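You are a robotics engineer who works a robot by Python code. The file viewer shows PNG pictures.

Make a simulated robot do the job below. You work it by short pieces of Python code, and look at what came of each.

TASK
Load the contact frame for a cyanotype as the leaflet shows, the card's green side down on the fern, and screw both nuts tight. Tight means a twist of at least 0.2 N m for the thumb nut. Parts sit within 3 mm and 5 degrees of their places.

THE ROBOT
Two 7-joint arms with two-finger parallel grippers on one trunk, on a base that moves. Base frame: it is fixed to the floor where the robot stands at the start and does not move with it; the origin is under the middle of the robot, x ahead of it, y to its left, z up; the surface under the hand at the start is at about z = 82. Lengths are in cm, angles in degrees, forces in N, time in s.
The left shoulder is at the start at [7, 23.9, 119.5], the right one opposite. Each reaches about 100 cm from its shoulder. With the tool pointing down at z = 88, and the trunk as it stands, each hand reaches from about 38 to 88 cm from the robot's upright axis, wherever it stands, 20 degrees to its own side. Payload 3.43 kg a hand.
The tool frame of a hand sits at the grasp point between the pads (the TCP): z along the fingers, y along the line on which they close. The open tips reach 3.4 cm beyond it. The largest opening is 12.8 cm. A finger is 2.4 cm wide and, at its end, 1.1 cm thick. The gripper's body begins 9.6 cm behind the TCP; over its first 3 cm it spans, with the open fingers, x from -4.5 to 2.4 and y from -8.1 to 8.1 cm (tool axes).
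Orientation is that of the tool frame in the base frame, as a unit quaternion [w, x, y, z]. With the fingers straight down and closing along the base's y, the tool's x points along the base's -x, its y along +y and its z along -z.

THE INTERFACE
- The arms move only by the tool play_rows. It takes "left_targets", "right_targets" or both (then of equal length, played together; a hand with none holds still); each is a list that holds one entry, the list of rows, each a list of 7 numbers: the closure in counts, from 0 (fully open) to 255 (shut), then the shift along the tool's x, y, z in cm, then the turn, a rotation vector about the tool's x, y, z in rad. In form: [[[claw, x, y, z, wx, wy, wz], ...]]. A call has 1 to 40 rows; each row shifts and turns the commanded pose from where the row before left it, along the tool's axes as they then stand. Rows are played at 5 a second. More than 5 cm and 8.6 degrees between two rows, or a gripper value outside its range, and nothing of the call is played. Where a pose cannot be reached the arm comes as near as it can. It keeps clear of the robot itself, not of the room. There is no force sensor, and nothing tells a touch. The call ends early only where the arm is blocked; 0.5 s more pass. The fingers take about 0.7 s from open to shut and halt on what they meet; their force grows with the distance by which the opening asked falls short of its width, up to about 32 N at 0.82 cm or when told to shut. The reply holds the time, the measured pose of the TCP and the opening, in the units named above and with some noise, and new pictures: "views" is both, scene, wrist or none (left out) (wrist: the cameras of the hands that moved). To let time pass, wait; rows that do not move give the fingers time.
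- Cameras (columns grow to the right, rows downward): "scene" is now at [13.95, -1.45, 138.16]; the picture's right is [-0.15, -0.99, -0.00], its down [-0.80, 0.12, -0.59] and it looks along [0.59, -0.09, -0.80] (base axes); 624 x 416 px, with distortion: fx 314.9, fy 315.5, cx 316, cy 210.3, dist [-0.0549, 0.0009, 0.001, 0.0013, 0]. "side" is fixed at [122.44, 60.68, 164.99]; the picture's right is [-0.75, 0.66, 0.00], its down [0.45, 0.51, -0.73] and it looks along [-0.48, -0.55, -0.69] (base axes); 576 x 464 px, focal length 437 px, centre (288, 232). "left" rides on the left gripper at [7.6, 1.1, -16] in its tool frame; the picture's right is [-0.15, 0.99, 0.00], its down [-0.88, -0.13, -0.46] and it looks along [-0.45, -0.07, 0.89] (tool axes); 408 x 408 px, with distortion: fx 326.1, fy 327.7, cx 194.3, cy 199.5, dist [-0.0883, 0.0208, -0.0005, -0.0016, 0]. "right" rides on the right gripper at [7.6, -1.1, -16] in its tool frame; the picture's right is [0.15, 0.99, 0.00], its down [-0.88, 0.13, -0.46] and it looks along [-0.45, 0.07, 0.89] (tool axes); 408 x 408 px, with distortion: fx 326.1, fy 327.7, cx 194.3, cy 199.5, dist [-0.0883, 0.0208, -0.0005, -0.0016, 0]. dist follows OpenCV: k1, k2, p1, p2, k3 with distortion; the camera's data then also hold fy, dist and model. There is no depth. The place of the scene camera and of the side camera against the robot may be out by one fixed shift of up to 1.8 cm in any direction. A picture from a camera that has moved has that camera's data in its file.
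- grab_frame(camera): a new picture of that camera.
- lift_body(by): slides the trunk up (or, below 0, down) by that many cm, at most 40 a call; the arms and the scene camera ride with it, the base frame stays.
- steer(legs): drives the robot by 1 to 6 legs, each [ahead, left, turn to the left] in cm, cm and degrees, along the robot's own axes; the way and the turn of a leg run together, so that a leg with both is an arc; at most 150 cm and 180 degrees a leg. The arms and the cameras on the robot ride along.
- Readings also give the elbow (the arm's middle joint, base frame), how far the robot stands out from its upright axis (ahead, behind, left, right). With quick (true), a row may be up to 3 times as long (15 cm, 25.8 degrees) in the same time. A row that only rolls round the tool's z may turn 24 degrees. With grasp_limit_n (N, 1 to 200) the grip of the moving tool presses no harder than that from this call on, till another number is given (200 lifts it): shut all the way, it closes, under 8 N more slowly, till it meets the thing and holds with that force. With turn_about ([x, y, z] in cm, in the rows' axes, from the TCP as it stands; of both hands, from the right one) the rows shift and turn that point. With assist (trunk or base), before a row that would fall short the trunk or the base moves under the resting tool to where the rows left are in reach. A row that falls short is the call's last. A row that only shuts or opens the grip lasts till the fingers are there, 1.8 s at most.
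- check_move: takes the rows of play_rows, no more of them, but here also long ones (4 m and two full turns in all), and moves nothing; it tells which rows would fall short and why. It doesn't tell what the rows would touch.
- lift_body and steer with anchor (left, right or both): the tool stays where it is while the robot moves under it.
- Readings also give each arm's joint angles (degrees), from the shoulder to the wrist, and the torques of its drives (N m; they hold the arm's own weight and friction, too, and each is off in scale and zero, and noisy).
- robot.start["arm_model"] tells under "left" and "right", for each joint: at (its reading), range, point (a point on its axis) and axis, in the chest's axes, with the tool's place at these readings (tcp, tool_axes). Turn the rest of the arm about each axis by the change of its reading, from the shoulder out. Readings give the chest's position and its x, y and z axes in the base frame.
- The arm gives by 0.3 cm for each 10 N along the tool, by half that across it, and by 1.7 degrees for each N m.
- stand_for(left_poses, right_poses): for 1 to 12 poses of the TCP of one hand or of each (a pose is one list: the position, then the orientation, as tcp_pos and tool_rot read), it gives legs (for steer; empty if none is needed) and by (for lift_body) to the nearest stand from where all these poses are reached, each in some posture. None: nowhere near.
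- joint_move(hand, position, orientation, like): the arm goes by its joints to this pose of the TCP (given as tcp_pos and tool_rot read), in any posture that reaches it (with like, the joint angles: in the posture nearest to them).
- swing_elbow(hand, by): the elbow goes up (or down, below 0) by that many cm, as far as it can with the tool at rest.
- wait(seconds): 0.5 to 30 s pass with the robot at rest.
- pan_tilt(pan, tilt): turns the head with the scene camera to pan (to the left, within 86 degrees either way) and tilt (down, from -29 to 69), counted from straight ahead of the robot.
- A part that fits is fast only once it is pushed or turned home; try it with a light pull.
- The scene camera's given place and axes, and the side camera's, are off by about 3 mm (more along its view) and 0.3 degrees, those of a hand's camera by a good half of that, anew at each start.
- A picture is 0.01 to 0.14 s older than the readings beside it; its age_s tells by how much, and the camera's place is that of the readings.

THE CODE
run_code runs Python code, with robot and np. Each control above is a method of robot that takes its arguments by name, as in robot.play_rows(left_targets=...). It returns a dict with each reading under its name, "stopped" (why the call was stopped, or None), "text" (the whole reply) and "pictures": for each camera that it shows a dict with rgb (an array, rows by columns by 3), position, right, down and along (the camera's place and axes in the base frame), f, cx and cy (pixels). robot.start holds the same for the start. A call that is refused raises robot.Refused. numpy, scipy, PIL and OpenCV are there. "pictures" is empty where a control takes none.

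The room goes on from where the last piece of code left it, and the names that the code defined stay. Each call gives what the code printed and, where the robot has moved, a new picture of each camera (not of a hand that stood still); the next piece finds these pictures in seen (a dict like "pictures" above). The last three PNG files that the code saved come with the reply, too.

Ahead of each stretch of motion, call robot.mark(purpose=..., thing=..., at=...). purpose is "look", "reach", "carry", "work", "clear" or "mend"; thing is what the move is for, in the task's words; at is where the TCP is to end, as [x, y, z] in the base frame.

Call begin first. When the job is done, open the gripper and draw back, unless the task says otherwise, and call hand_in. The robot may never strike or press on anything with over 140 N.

Request:
begin()

```text
The code runs in /workdir/runs/start0.
t: 0.0
left_tcp_pos: [65.05, 8.25, 111.88]
left_tool_rot: [-0.002, 0.0, 1.0, 0.001]
left_finger_gap: 12.79
left_joint angles: [98.6, 20.6, -78.0, 83.2, -83.7, 105.7, -115.6]
left_joint torques: [25.73, 0.25, 8.52, -1.79, -0.14, -0.08, -0.04]
left_elbow: [47.84, 35.72, 126.33]
right_tcp_pos: [48.76, -32.52, 111.0]
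right_tool_rot: [-0.001, 0.0, 1.0, 0.0]
right_finger_gap: 12.8
right_joint angles: [87.2, 57.0, -59.3, 119.5, -76.7, 115.2, -115.0]
right_joint torques: [19.8, -1.23, 8.75, -3.15, 0.16, -0.25, -0.33]
right_elbow: [32.62, -58.34, 120.0]
trunk travel left (down, up): [-67.5, 26.5]
robot x, y, heading: [-0.28, 0.13, -0.3]
stands out: [70.3, 29.9, 43.7, 66.7]
chest position: [0.49, -0.2, 119.46]
chest axes: [[1.0, 0.0, -0.0043], [0.0, 1.0, 0.0011], [0.0043, -0.0011, 1.0]]
head pan, tilt: [-8.9, 53.3]
at 0 s; pictures: scene, right, left, side
```

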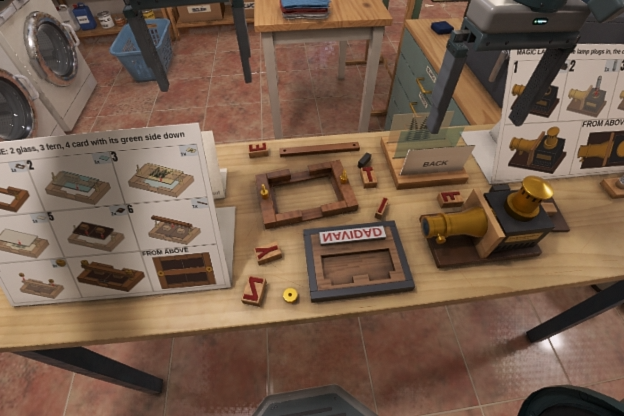

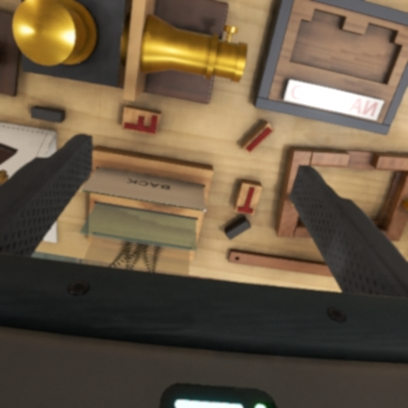

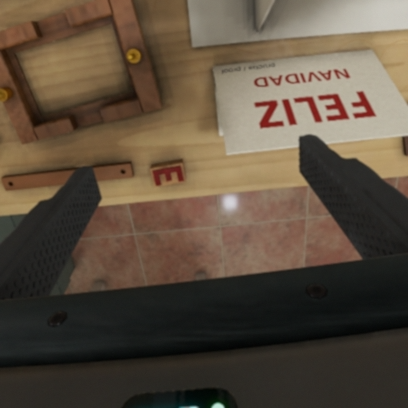

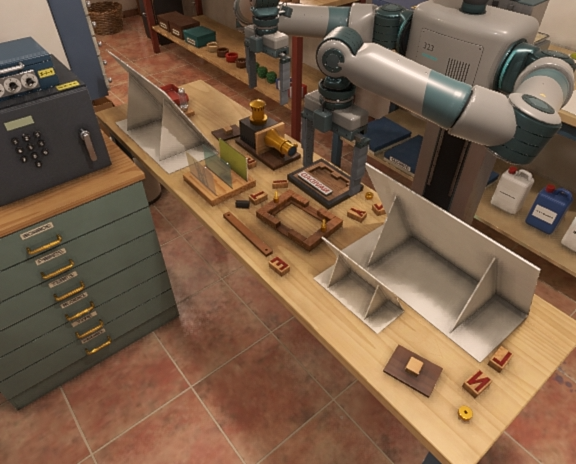

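```python
from PIL import Image
import cv2, os
print(robot.start.keys())
P=robot.start['pictures']
for k,v in P.items():
    print(k,{a:(b if a!='rgb' else b.shape) for a,b in v.items()})
def up(img,box,s,name):
    x0,y0,x1,y1=box
    c=img[y0:y1,x0:x1]
    c=cv2.resize(c,None,fx=s,fy=s,interpolation=cv2.INTER_CUBIC)
    Image.fromarray(c).save(name)
up(P['scene']['rgb'],(0,115,240,315),5,'a.png')
up(P['scene']['rgb'],(230,100,490,320),5,'b.png')
up(P['side']['rgb'],(170,120,400,290),5,'c.png')
print(robot.start['arm_model'])
```

```text
dict_keys(['stopped', 'text', 't', 'left_tcp_pos', 'left_tool_rot', 'left_finger_gap', 'left_joint angles', 'left_joint torques', 'left_elbow', 'right_tcp_pos', 'right_tool_rot', 'right_finger_gap', 'right_joint angles', 'right_joint torques', 'right_elbow', 'trunk travel left (down, up)', 'robot x, y, heading', 'stands out', 'chest position', 'chest axes', 'head pan, tilt', 'pictures', 'arm_model'])
scene {'position': array([ 13.95,  -1.45, 138.16]), 'right': array([-1.541e-01, -9.881e-01, -4.000e-04]), 'down': array([-0.7951,  0.1242, -0.5936]), 'along': array([ 0.5866, -0.0911, -0.8048]), 'f': 314.9, 'cx': 316.0, 'cy': 210.3, 'fy': 315.5, 'dist': array([-0.0549,  0.0009,  0.001 ,  0.0013,  0.    ]), 'model': 'radial', 'age_s': 0.021, 'rgb': (416, 624, 3)}
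right {'position': array([ 41.27, -33.65, 126.98]), 'right': array([-1.451e-01,  9.894e-01,  4.000e-04]), 'down': array([0.8813, 0.1291, 0.4545]), 'along': array([ 0.4497,  0.0663, -0.8907]), 'f': 326.1, 'cx': 194.3, 'cy': 199.5, 'fy': 327.7, 'dist': array([-0.0883,  0.0208, -0.0005, -0.0016,  0.    ]), 'model': 'radial', 'age_s': 0.032, 'rgb': (408, 408, 3)}
left {'position': array([ 57.45,   9.25, 127.89]), 'right': array([1.459e-01, 9.893e-01, 4.000e-04]), 'down': array([ 0.8812, -0.1301,  0.4545]), 'along': array([ 0.4498, -0.066 , -0.8907]), 'f': 326.1, 'cx': 194.3, 'cy': 199.5, 'fy': 327.7, 'dist': array([-0.0883,  0.0208, -0.0005, -0.0016,  0.    ]), 'model': 'radial', 'age_s': 0.032, 'rgb': (408, 408, 3)}
side {'position': array([122.44,  60.68, 164.99]), 'right': array([-0.7504,  0.661 ,  0.    ]), 'down': array([ 0.4529,  0.5141, -0.7284]), 'along': array([-0.4815, -0.5465, -0.6852]), 'f': 436.8, 'cx': 288.0, 'cy': 232.0, 'age_s': 0.067, 'rgb': (464, 576, 3)}
{'left': {'at': [98.59, 20.56, -77.97, 83.22, -83.68, 105.71, -115.65], 'range': [[-66.0, 170.0], [-23.0, 147.0], [-147.0, 147.0], [2.0, 144.0], [-164.0, 164.0], [-115.0, 115.0], [-172.0, 172.0]], 'point': [[6.49, 16.46, 0.05], [6.49, 24.07, 0.04], [18.38, 28.59, 1.88], [47.12, 36.14, 7.03], [54.47, 28.28, 10.36], [63.96, 8.43, 16.65], [64.0, 8.42, 11.15]], 'axis': [[0.0, -1.0, 0.0011], [-0.1537, 0.001, 0.9881], [-0.9252, -0.3514, -0.1435], [0.2226, -0.1962, -0.955], [-0.4145, 0.8676, -0.2749], [0.9016, 0.4326, 0.006], [-0.0073, 0.0012, 1.0]], 'slides': [False, False, False, False, False, False, False], 'tcp': [64.13, 8.4, -6.95], 'tool_axes': [[-1.0, 0.0003, -0.0073], [0.0003, 1.0, -0.0012], [0.0073, -0.0012, -1.0]]}, 'right': {'at': [87.16, 57.02, -59.28, 119.52, -76.75, 115.16, -114.99], 'range': [[-66.0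, 170.0], [-23.0, 147.0], [-147.0, 147.0], [2.0, 144.0], [-164.0, 164.0], [-115.0, 115.0], [-172.0, 172.0]], 'point': [[6.49, -16.2, 0.08], [6.49, -23.82, 0.09], [13.48, -34.6, -0.22], [32.21, -58.23, 0.63], [39.03, -51.01, 5.93], [47.71, -32.22, 15.7], [47.75, -32.23, 10.2]], 'axis': [[0.0, -1.0, 0.0011], [-0.0453, -0.0011, -0.999], [0.5438, -0.8389, -0.0237], [-0.3892, -0.2771, 0.8785], [0.379, 0.821, 0.4269], [-0.9064, 0.4223, -0.0074], [0.0075, -0.0013, -1.0]], 'slides': [False, False, False, False, False, False, False], 'tcp': [47.89, -32.25, -7.9], 'tool_axes': [[-1.0, -0.0001, -0.0075], [-0.0001, 1.0, -0.0013], [0.0075, -0.0013, -1.0]]}}
at 0 s; pictures: a.png, b.png, c.png
```

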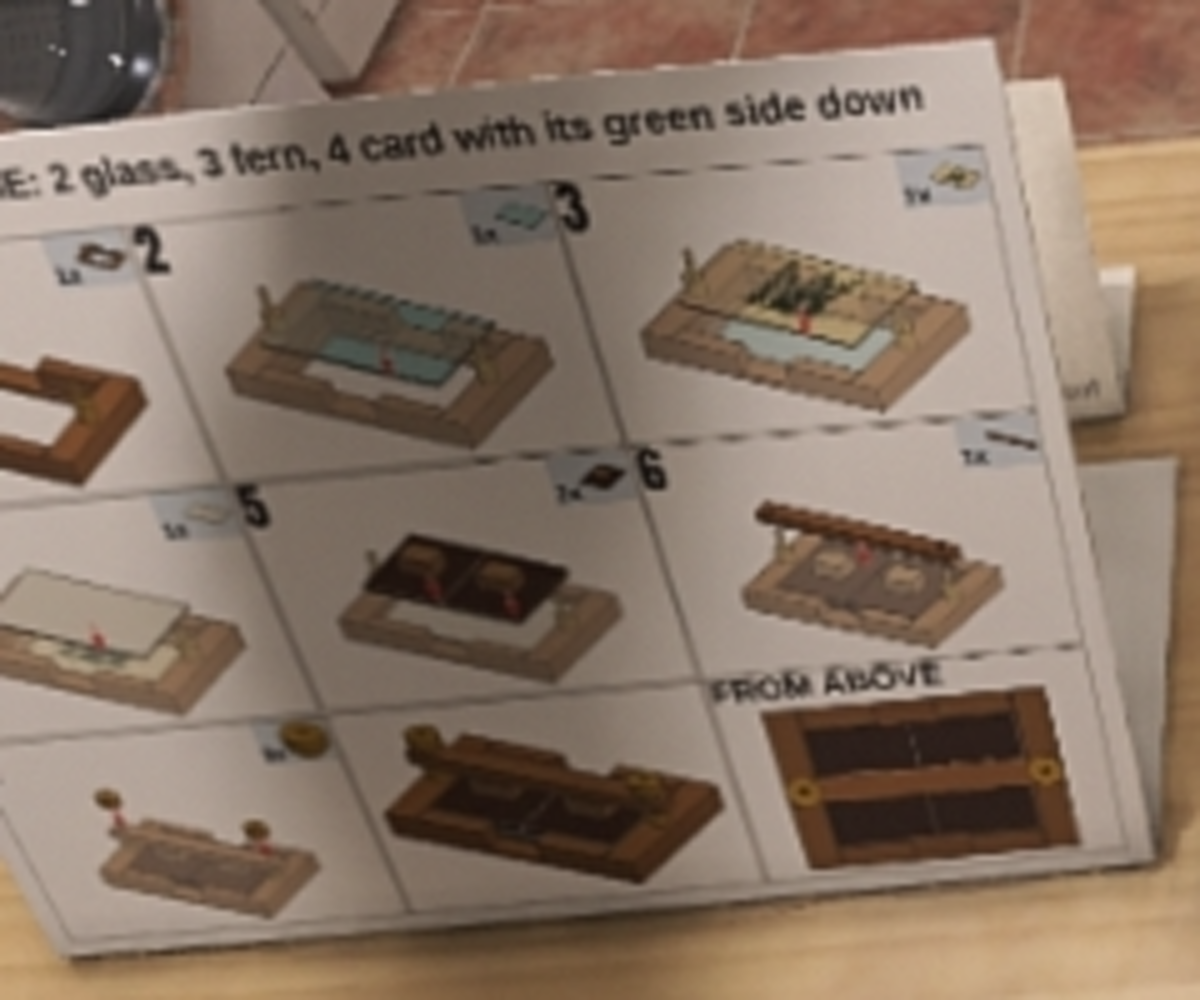

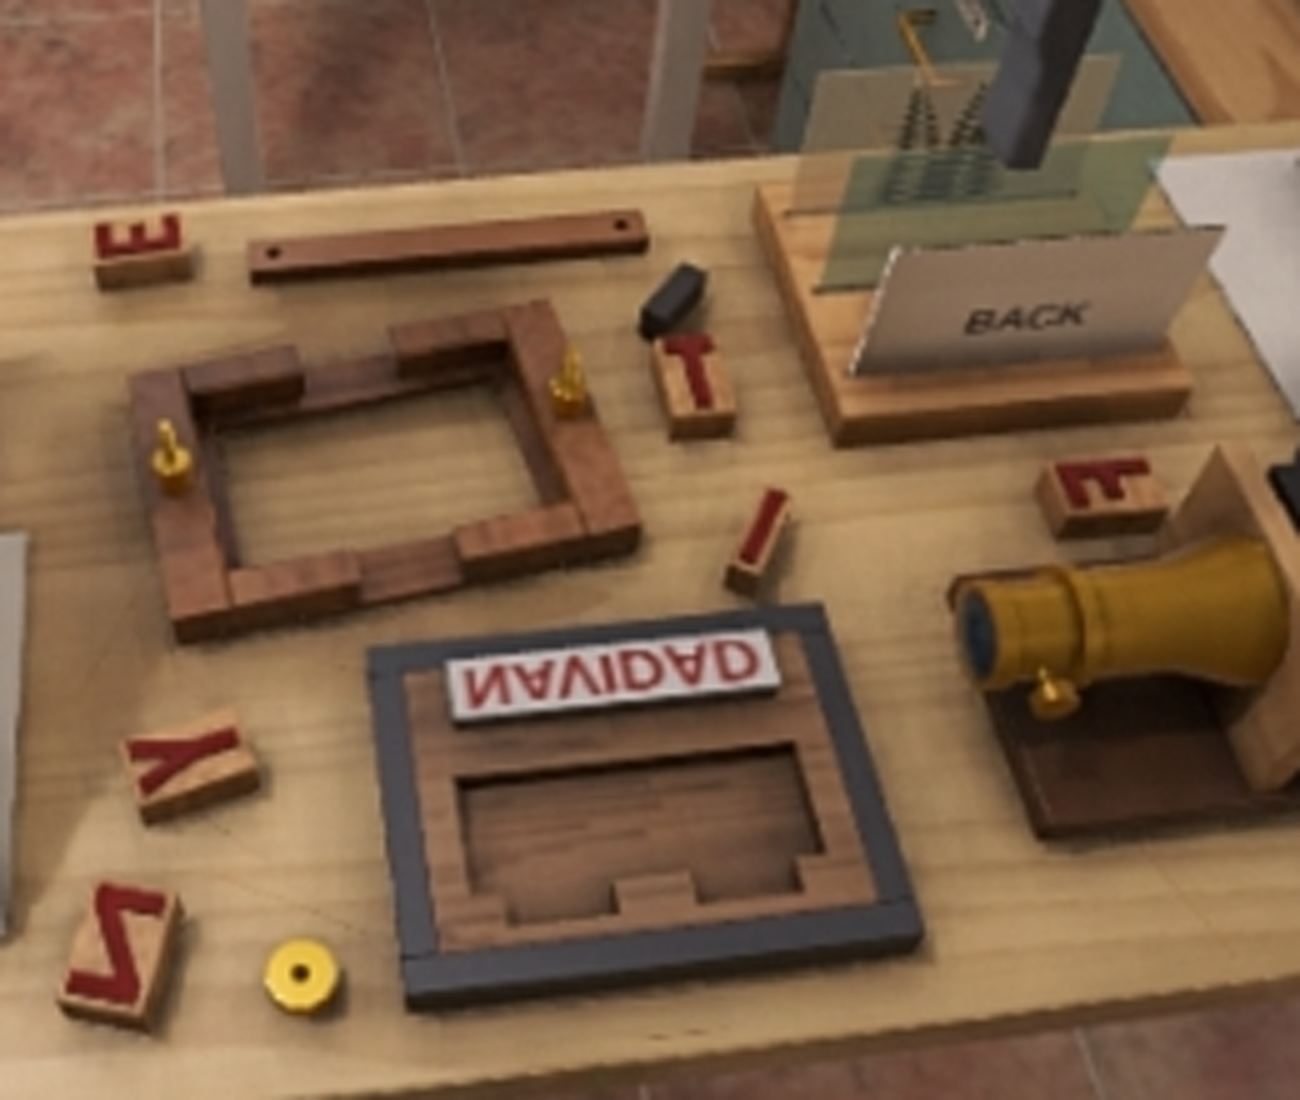

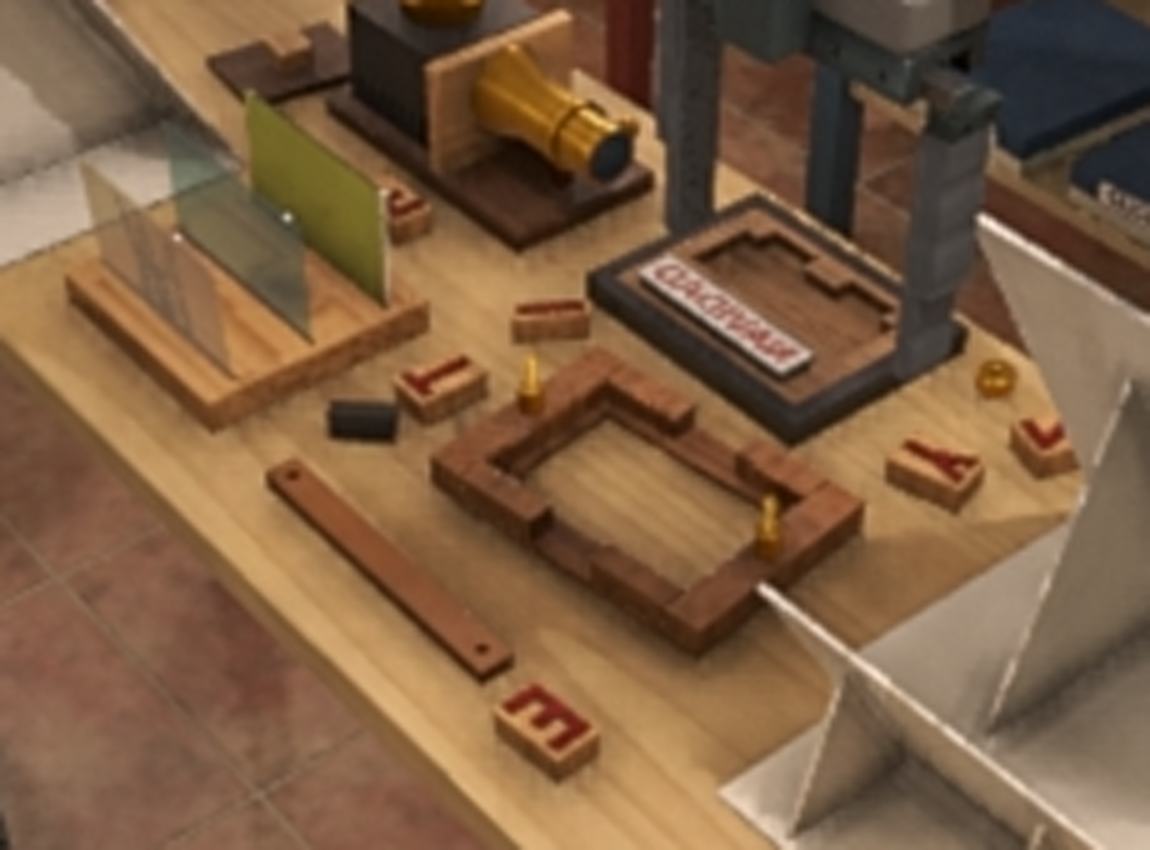

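```python
import pickle
S0=robot.start['pictures']
robot.mark(purpose="look", thing="leaflet", at=[65.05,8.25,111.88])
r=robot.pan_tilt(pan=32,tilt=48)
print(r['text'])
SL=r['pictures']['scene']
up(SL['rgb'],(0,0,624,416),2,'a.png')
up(S0['side']['rgb'],(300,230,576,464),4,'b.png')
up(S0['side']['rgb'],(90,40,320,220),5,'c.png')
```

```text
t: 1.5
left_tcp_pos: [65.04, 8.26, 111.89]
left_tool_rot: [-0.002, 0.0, 1.0, 0.001]
left_finger_gap: 12.79
left_joint angles: [98.6, 20.5, -78.0, 83.2, -83.6, 105.8, -115.7]
left_joint torques: [26.12, 0.86, 7.85, -1.38, 0.05, 0.01, -0.05]
left_elbow: [47.84, 35.72, 126.33]
right_tcp_pos: [48.8, -32.52, 110.98]
right_tool_rot: [-0.001, 0.0, 1.0, 0.001]
right_finger_gap: 12.8
right_joint angles: [87.1, 57.0, -59.3, 119.4, -76.8, 115.1, -115.1]
right_joint torques: [19.78, -0.96, 8.61, -3.19, 0.14, -0.26, -0.33]
right_elbow: [32.54, -58.26, 119.78]
trunk travel left (down, up): [-67.5, 26.5]
robot x, y, heading: [-0.28, 0.13, -0.3]
stands out: [70.3, 29.9, 43.7, 66.7]
chest position: [0.49, -0.2, 119.46]
chest axes: [[1.0, 0.0, -0.0043], [0.0, 1.0, 0.001], [0.0043, -0.001, 1.0]]
head pan, tilt: [31.9, 47.9]
at 1 s; pictures: scene, side, a.png, b.png, c.png
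```

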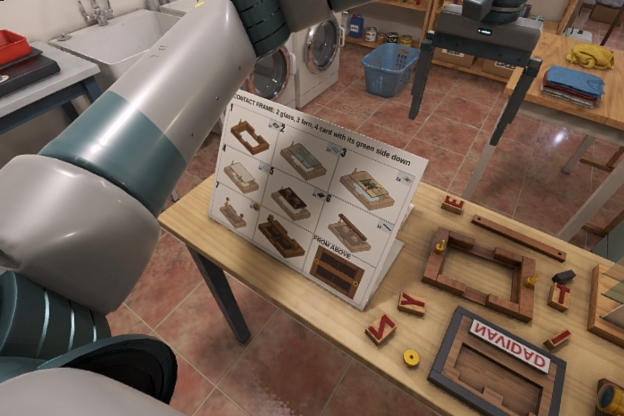

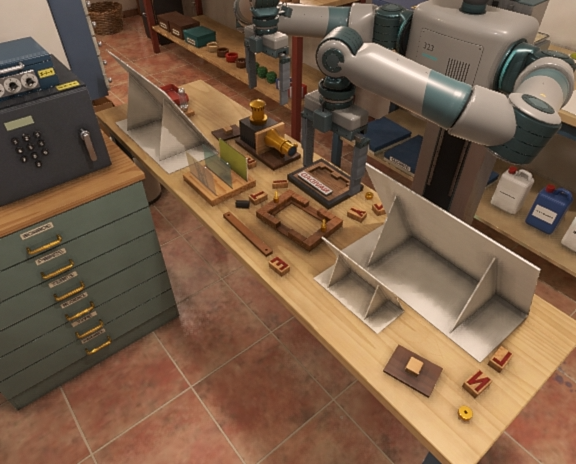

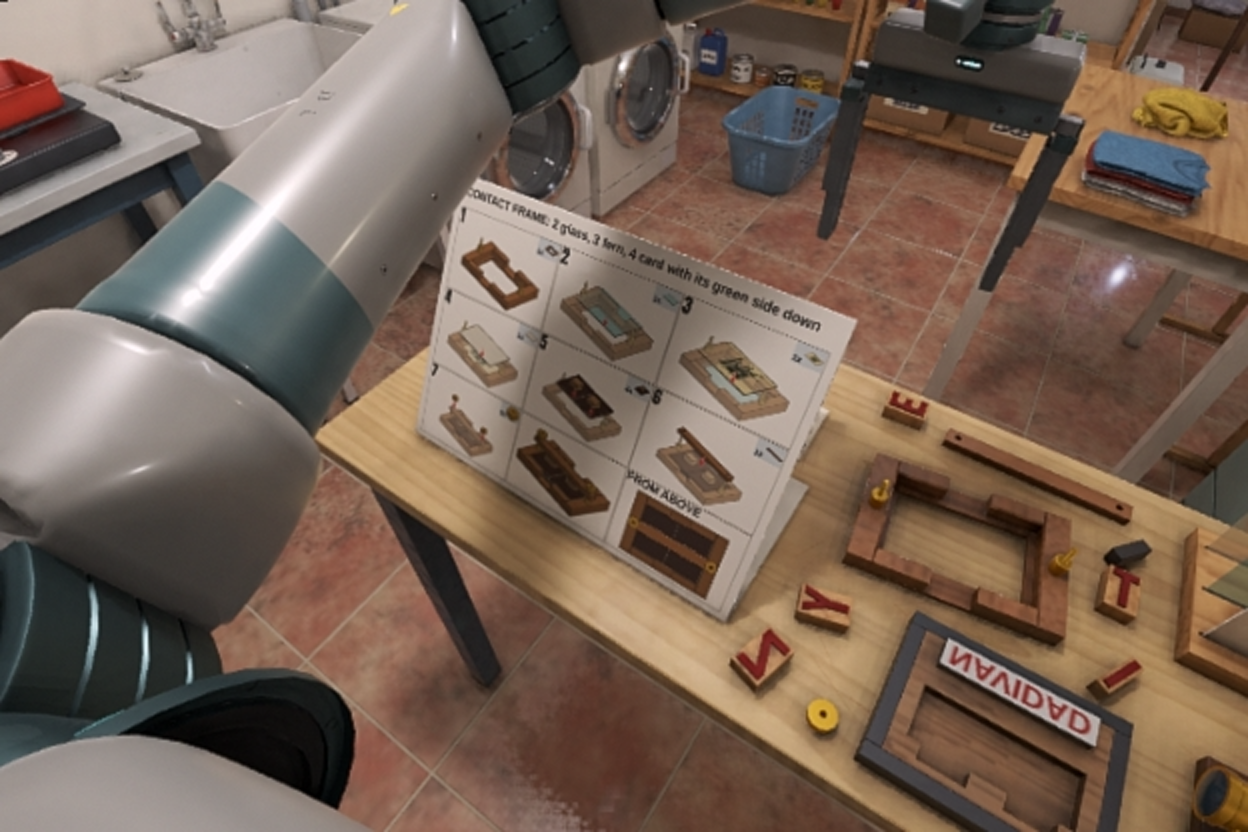

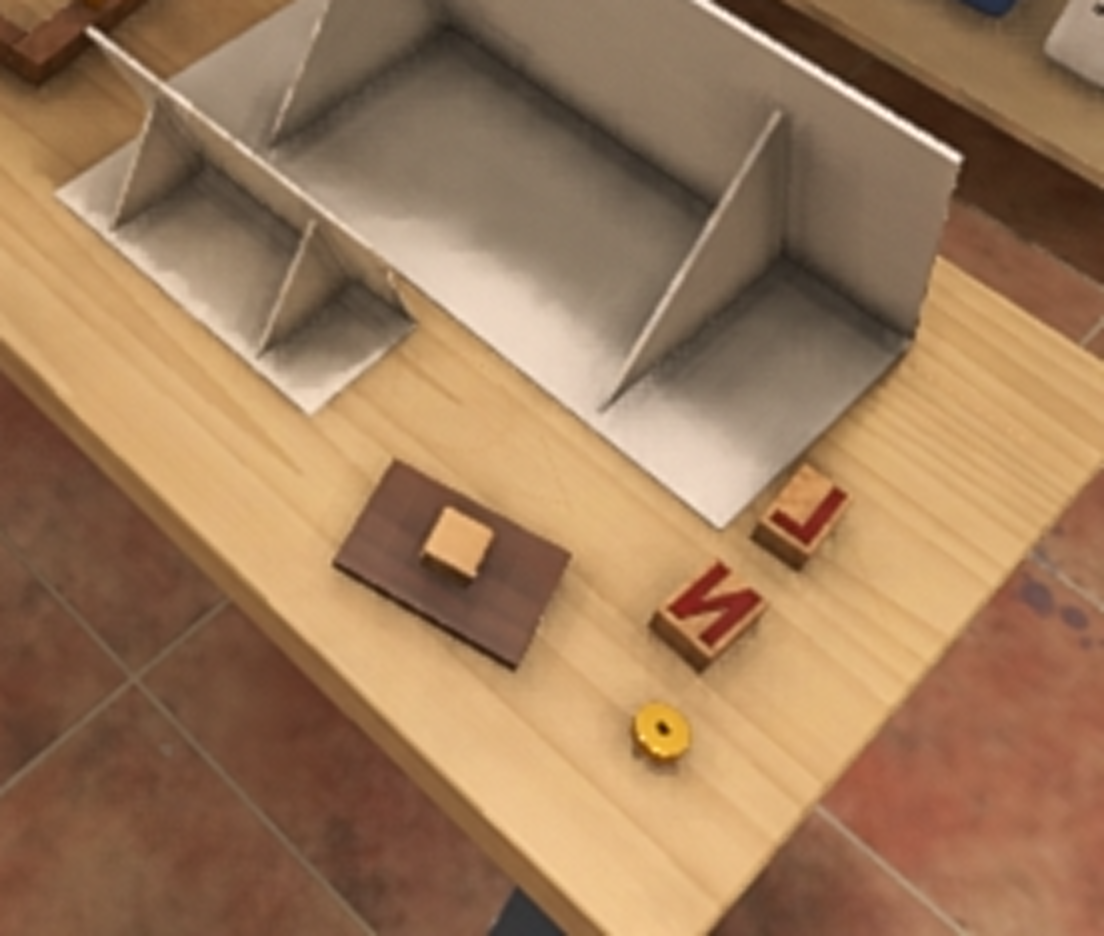

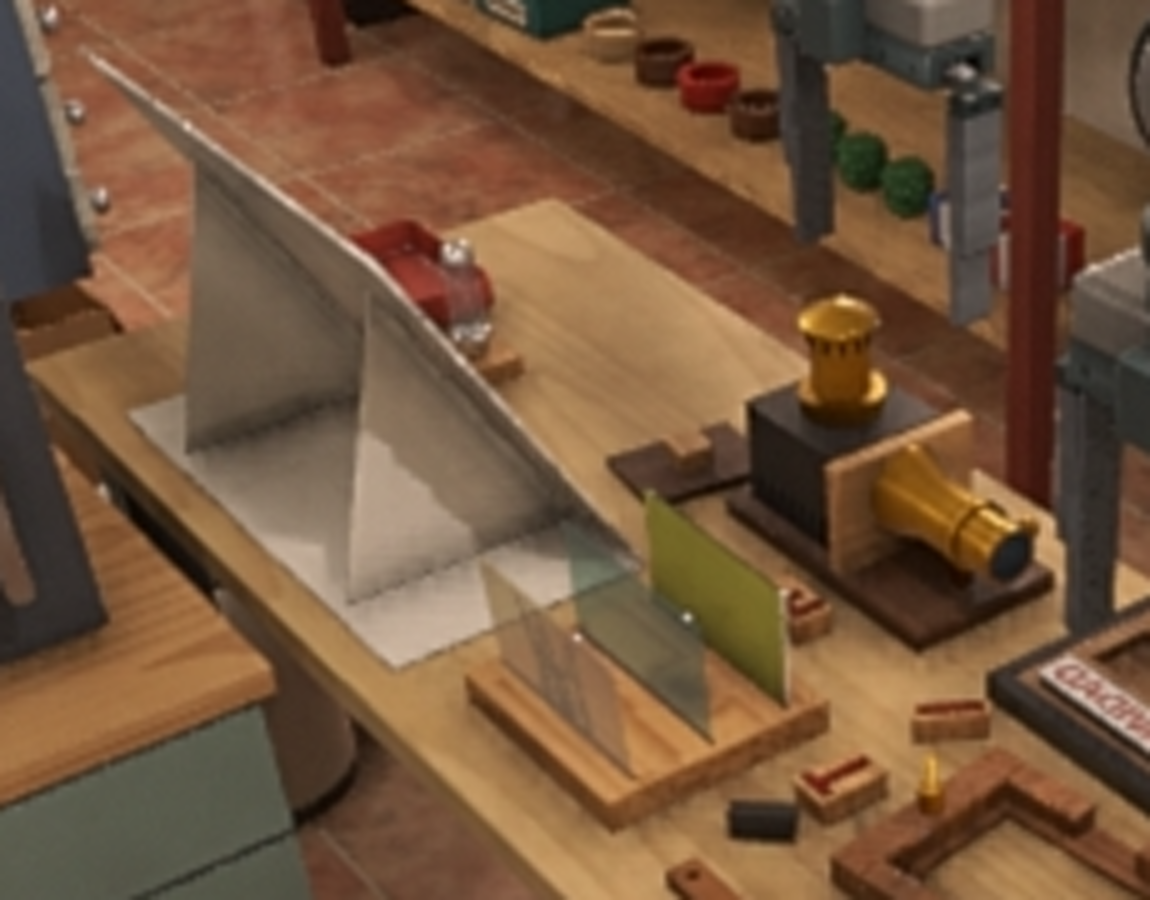

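```python
from scipy.spatial.transform import Rotation as Rot
from scipy.optimize import least_squares
def Kd(c):
    K=np.array([[c['f'],0,c['cx']],[0,c.get('fy',c['f']),c['cy']],[0,0,1.]])
    d=np.array(c.get('dist',np.zeros(5)),float)
    return K,d
def Rc(c):
    R=np.array([c['right'],c['down'],c['along']],float)
    U,_,Vt=np.linalg.svd(R); return U@Vt
def ray(c,uv):
    K,d=Kd(c)
    p=cv2.undistortPointsIter(np.array([[uv]],float),K,d,None,None,(cv2.TERM_CRITERIA_COUNT|cv2.TERM_CRITERIA_EPS,50,1e-9))[0,0]
    v=Rc(c).T@np.array([p[0],p[1],1.]); return np.array(c['position'],float),v/np.linalg.norm(v)
def onz(c,uv,z):
    o,v=ray(c,uv); return o+v*(z-o[2])/v[2]
def proj(c,X):
    K,d=Kd(c); X=np.atleast_2d(np.array(X,float))
    q=(X-np.array(c['position']))@Rc(c).T
    x=q[:,0]/q[:,2]; y=q[:,1]/q[:,2]; r2=x*x+y*y
    k=1+d[0]*r2+d[1]*r2*r2+d[4]*r2**3
    xd=x*k+2*d[2]*x*y+d[3]*(r2+2*x*x); yd=y*k+d[2]*(r2+2*y*y)+2*d[3]*x*y
    return np.stack([K[0,0]*xd+K[0,2],K[1,1]*yd+K[1,2]],1)
def tri(obs):
    A=np.zeros((3,3));b=np.zeros(3)
    for c,uv in obs:
        o,v=ray(c,uv);M=np.eye(3)-np.outer(v,v);A+=M;b+=M@o
    X=np.linalg.solve(A,b)
    return X,[np.round(proj(c,X)[0]-np.array(uv),1) for c,uv in obs]
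def avg(cam,n=8):
    fs=[robot.grab_frame(camera=cam)['pictures'][cam] for i in range(n)]
    c=dict(fs[0]); c['rgb']=np.mean([f['rgb'].astype(float) for f in fs],0).round().astype(np.uint8)
    for k in ['position','right','down','along']: c[k]=np.mean([f[k] for f in fs],0)
    return c
def ortho(c,z,xr,yr,s=20,name=None,grid=True):
    # image: up=+x, left=+y
    xs=np.arange(xr[1],xr[0],-1/s); ys=np.arange(yr[1],yr[0],-1/s)
    Y,X=np.meshgrid(ys,xs)
    uv=proj(c,np.stack([X.ravel(),Y.ravel(),np.full(X.size,z)],1)).astype(np.float32)
    im=cv2.remap(c['rgb'],uv[:,0].reshape(X.shape),uv[:,1].reshape(X.shape),cv2.INTER_CUBIC)
    if grid:
        st=5 if xr[1]-xr[0]>20 else 1
        for x in range(int(np.ceil(xr[0]/st))*st,int(xr[1])+1,st):
            r_=int(round((xr[1]-x)*s)); cv2.line(im,(0,r_),(12,r_),(0,255,255),1); cv2.putText(im,str(x),(14,r_+4),0,0.45,(0,255,255),1)
            for y in range(int(np.ceil(yr[0]/st))*st,int(yr[1])+1,st):
                c_=int(round((yr[1]-y)*s)); cv2.circle(im,(c_,r_),1,(0,255,255),-1)
        for y in range(int(np.ceil(yr[0]/st))*st,int(yr[1])+1,st):
            c_=int(round((yr[1]-y)*s)); cv2.putText(im,str(y),(c_-8,14),0,0.45,(0,255,255),1)
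    if name: Image.fromarray(im).save(name)
    return im
SL=avg('scene',8); SD=avg('side',8)
src=np.float32([[235,88],[429,159],[364,310],[208,217]])
H=cv2.getPerspectiveTransform(src,np.float32([[0,0],[1400,0],[1400,1000],[0,1000]]))
Image.fromarray(cv2.warpPerspective(SL['rgb'],H,(1400,1000),flags=cv2.INTER_CUBIC)).save('a.png')
ortho(SD,82,(25,90),(-75,70),9,'b.png')
ortho(S0['scene'],82,(25,90),(-75,70),9,'c.png')
```

```text
at 1 s; pictures: a.png, b.png, c.png
```

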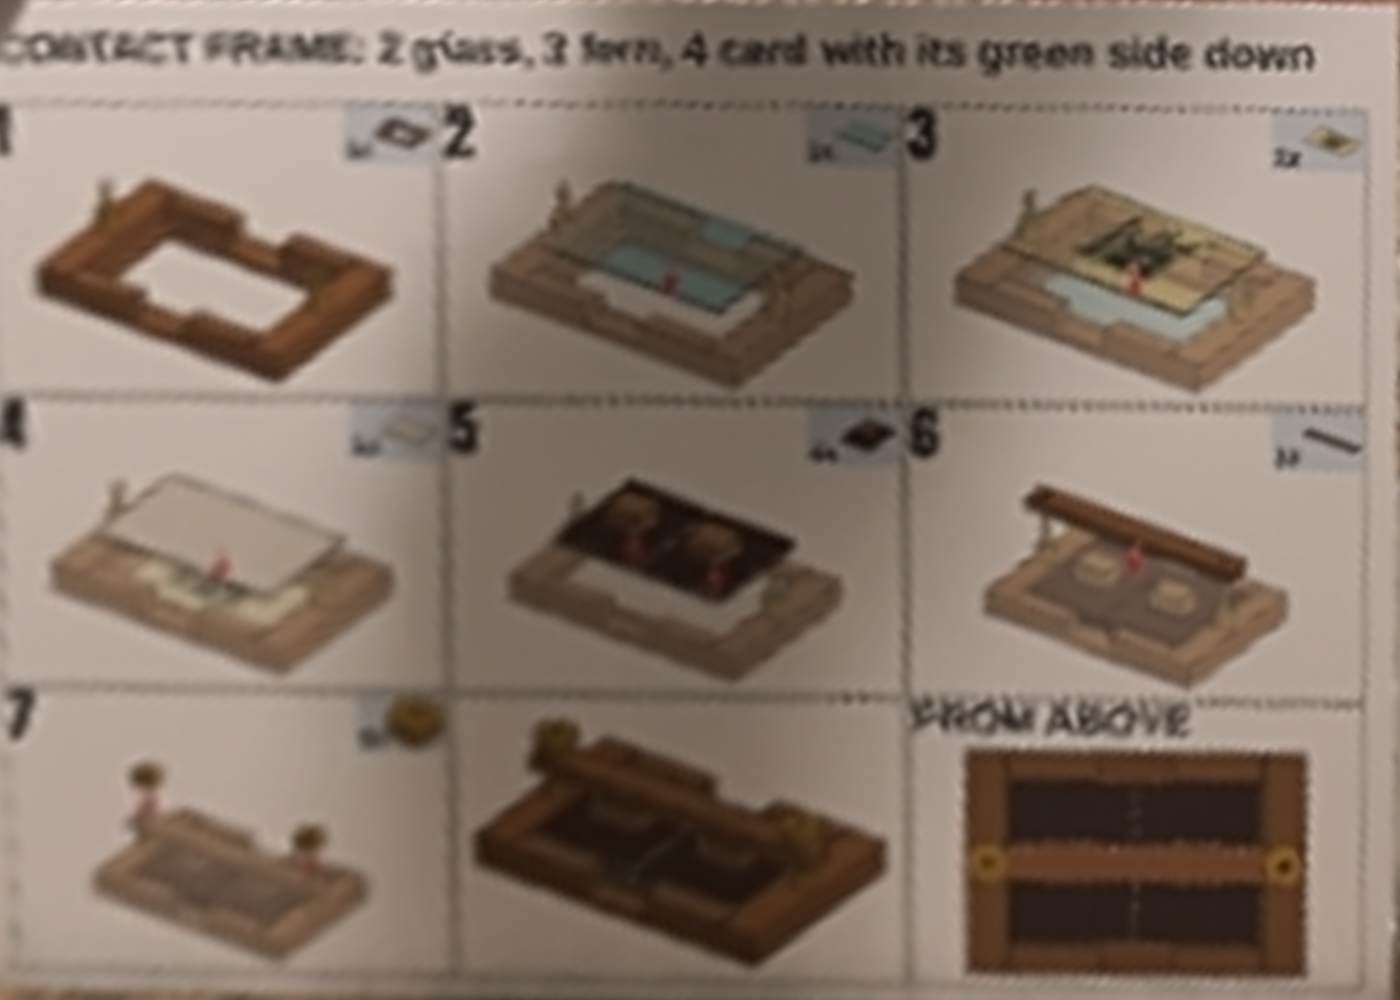

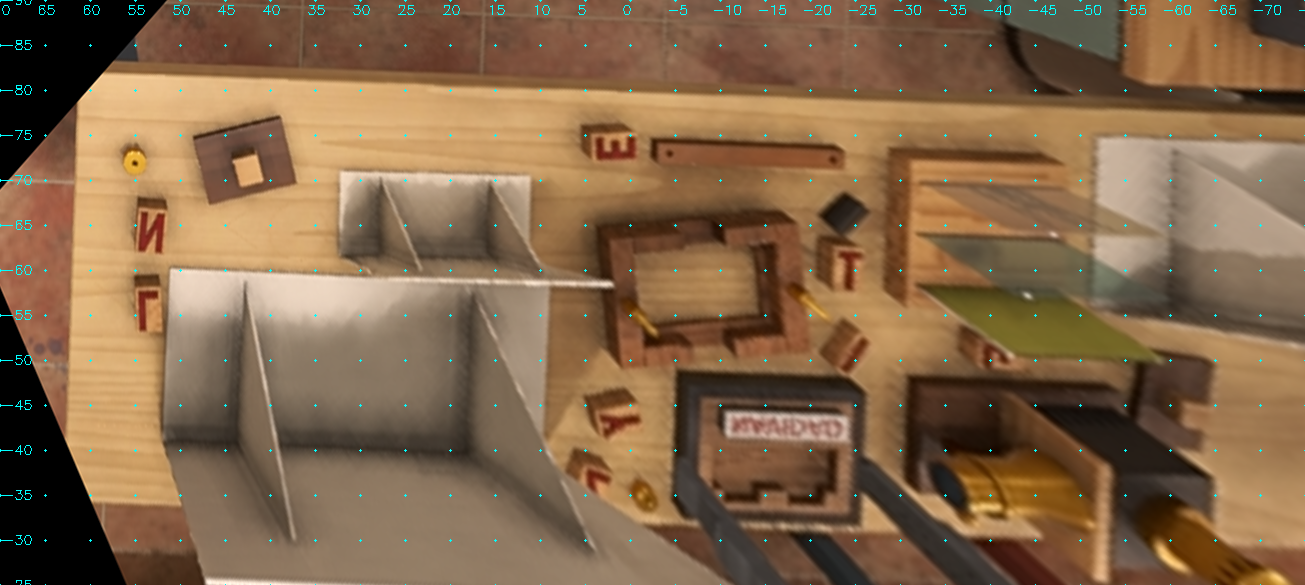

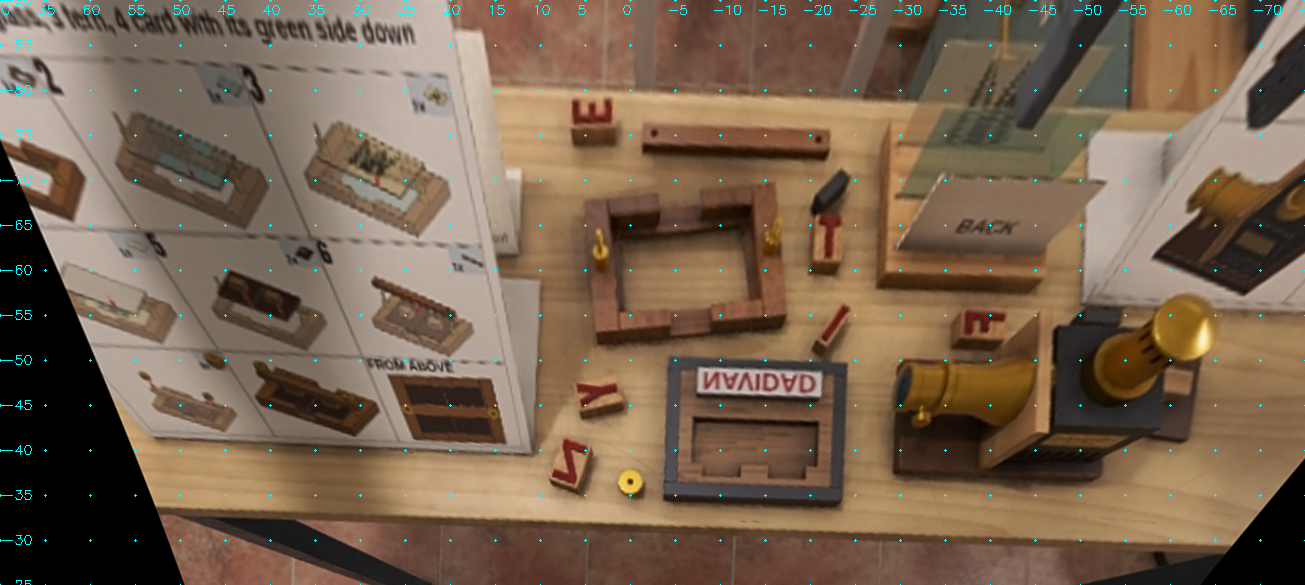

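```python
robot.mark(purpose="look", thing="glass, fern, card and back in and beside the rack", at=[48.8,-32.5,111])
r=robot.pan_tilt(pan=-22,tilt=48)
SR=avg('scene',8); L0=avg('left',8); R0=avg('right',8)
up(SR['rgb'],(150,90,560,330),3.3,'a.png')
up(L0['rgb'],(0,0,220,220),6,'b.png')
up(R0['rgb'],(0,60,408,290),3.5,'c.png')
for c in (SR,L0,R0,SL): print(c['position'],c['along'])
```

```text
[ 14.04  -3.54 138.99] [ 0.6187 -0.2492 -0.745 ]
[ 57.45   9.24 127.9 ] [ 0.4489 -0.0651 -0.8912]
[ 41.29 -33.6  127.01] [ 0.4494  0.0682 -0.8907]
[ 13.32   4.67 139.  ] [ 0.5657  0.3551 -0.7442]
at 3 s; pictures: scene, side, a.png, b.png, c.png
```

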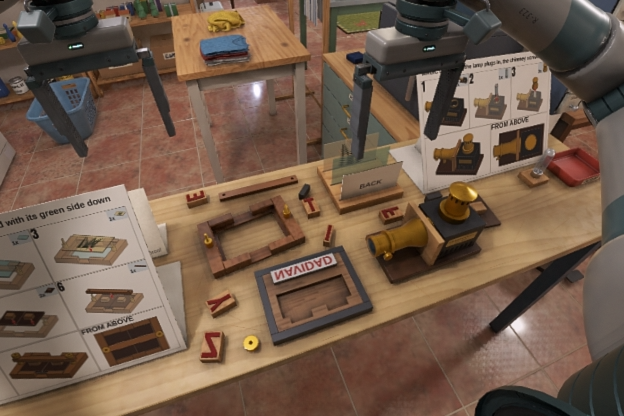

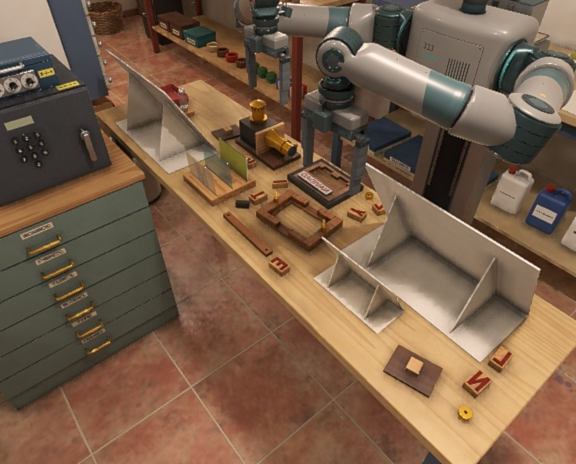

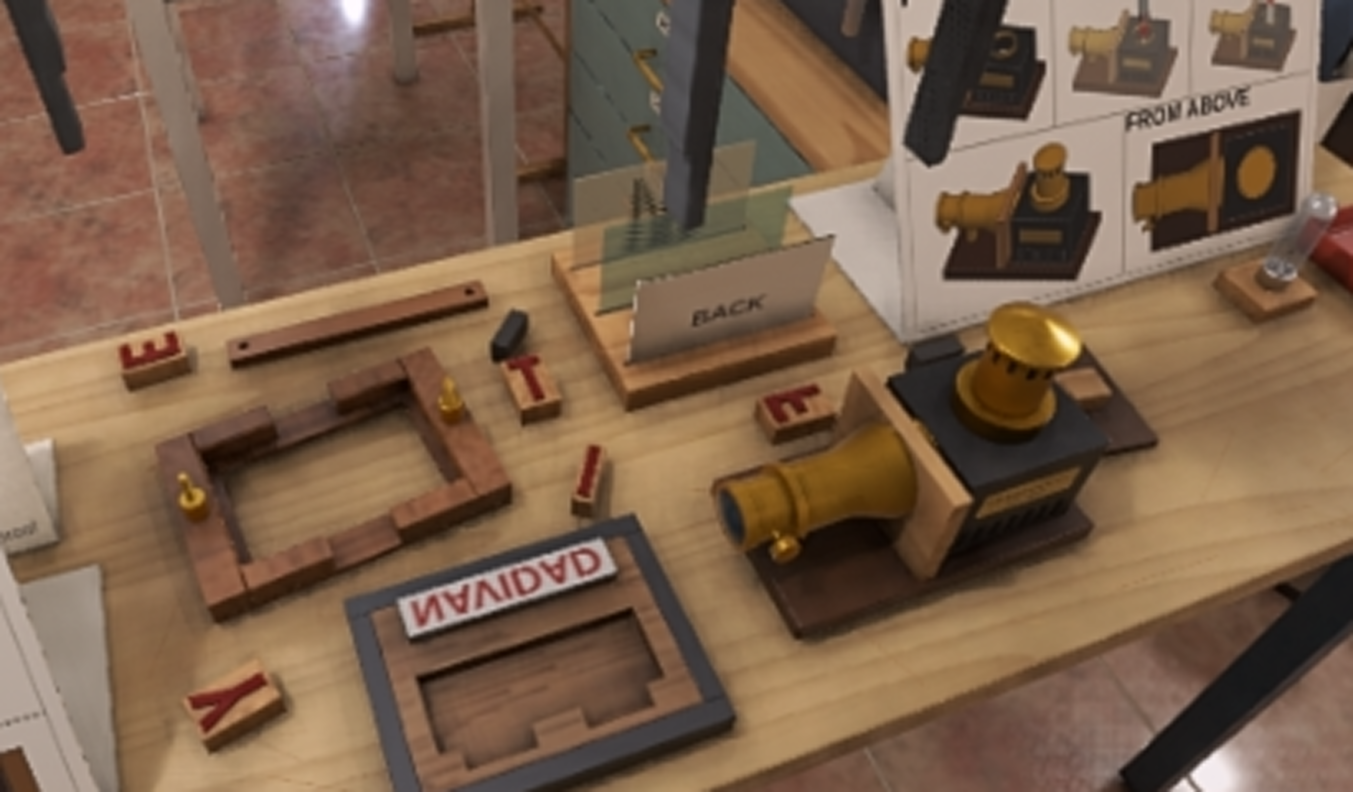

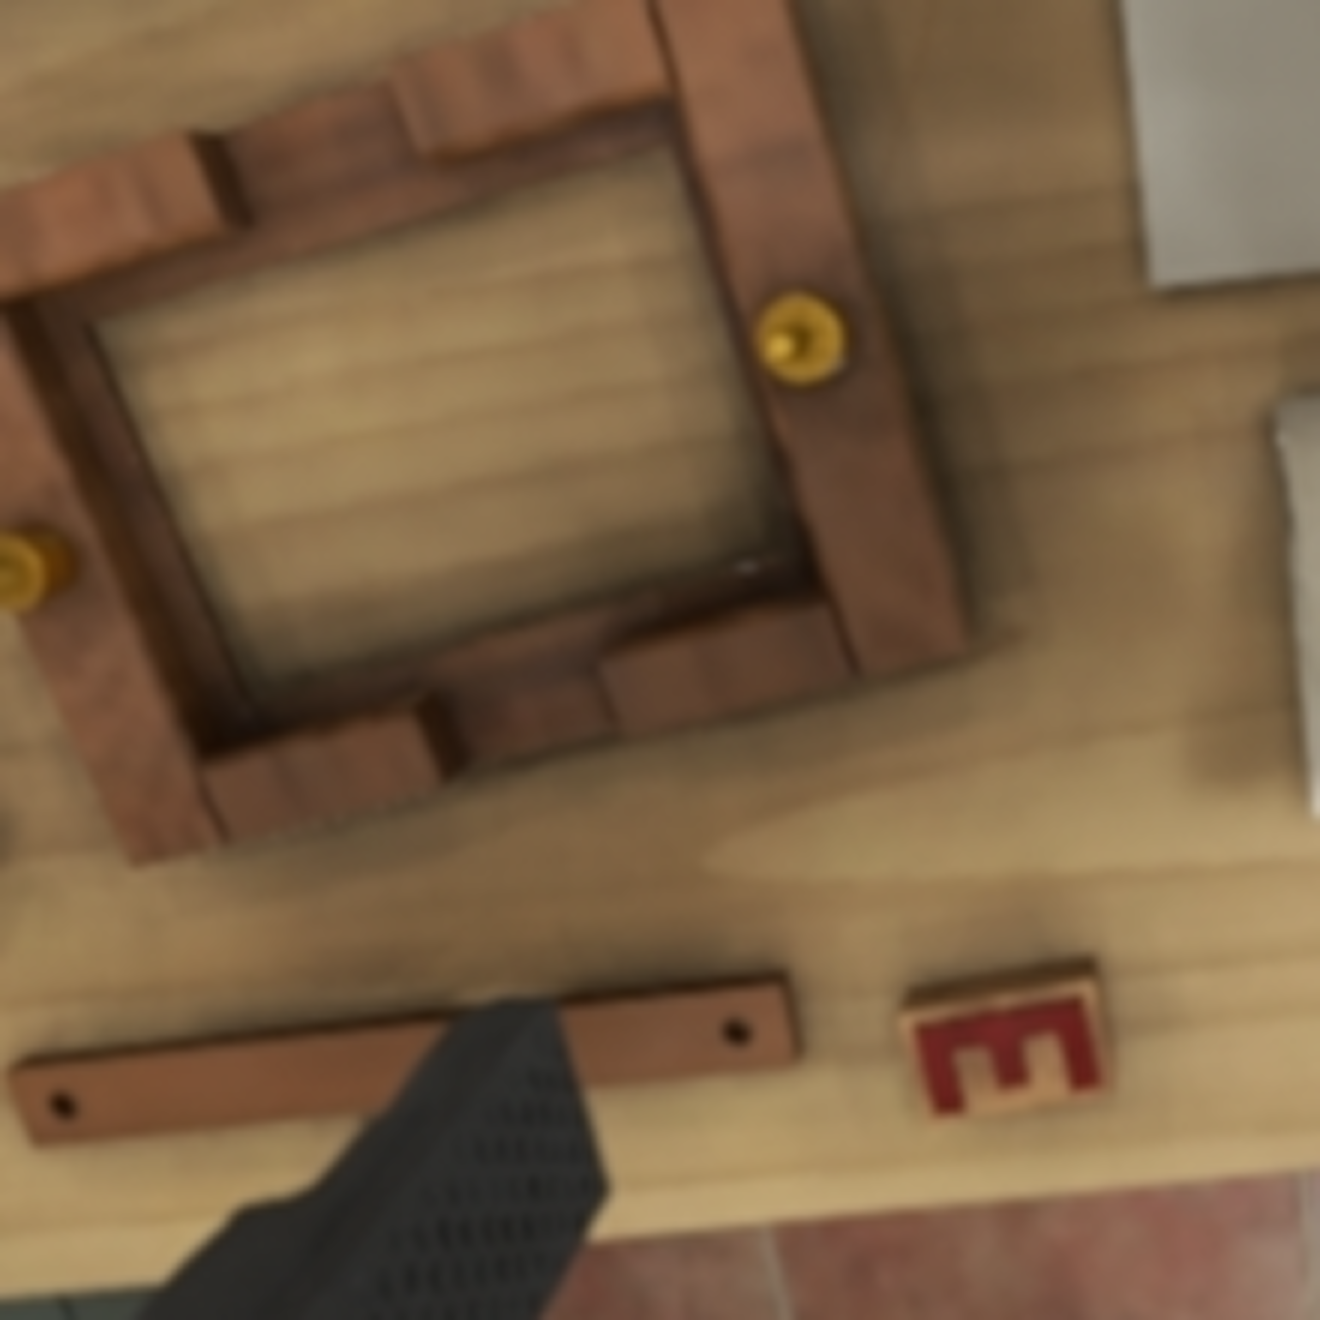

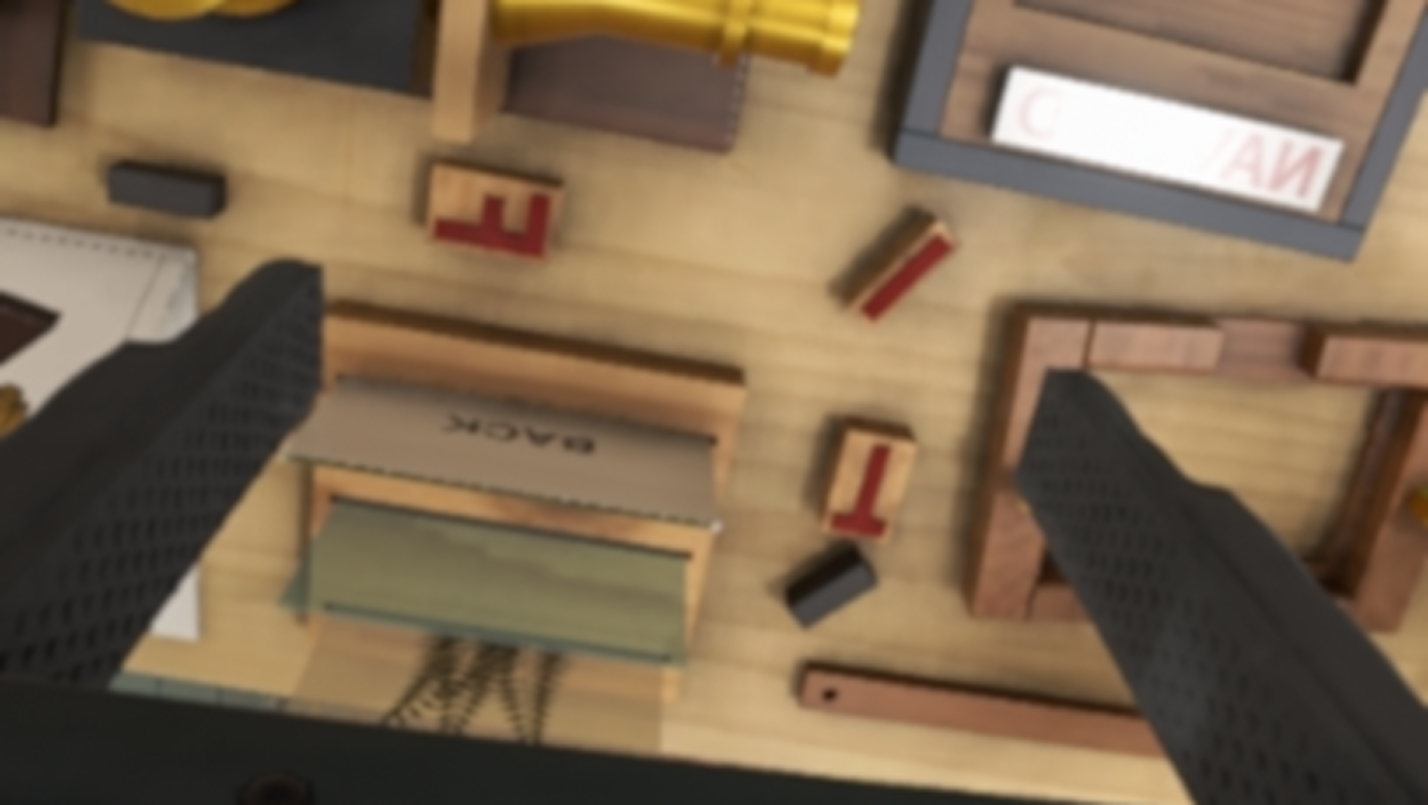

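```python
def U(uv,box,s): return (box[0]+(uv[0]+.5)/s-.5, box[1]+(uv[1]+.5)/s-.5)
up(SR['rgb'],(185,165,325,285),10,'a.png')
up(SD['rgb'],(215,180,355,260),10,'b.png')
up(SL['rgb'],(410,205,580,330),8,'c.png')
```

```text
at 3 s; pictures: a.png, b.png, c.png
```

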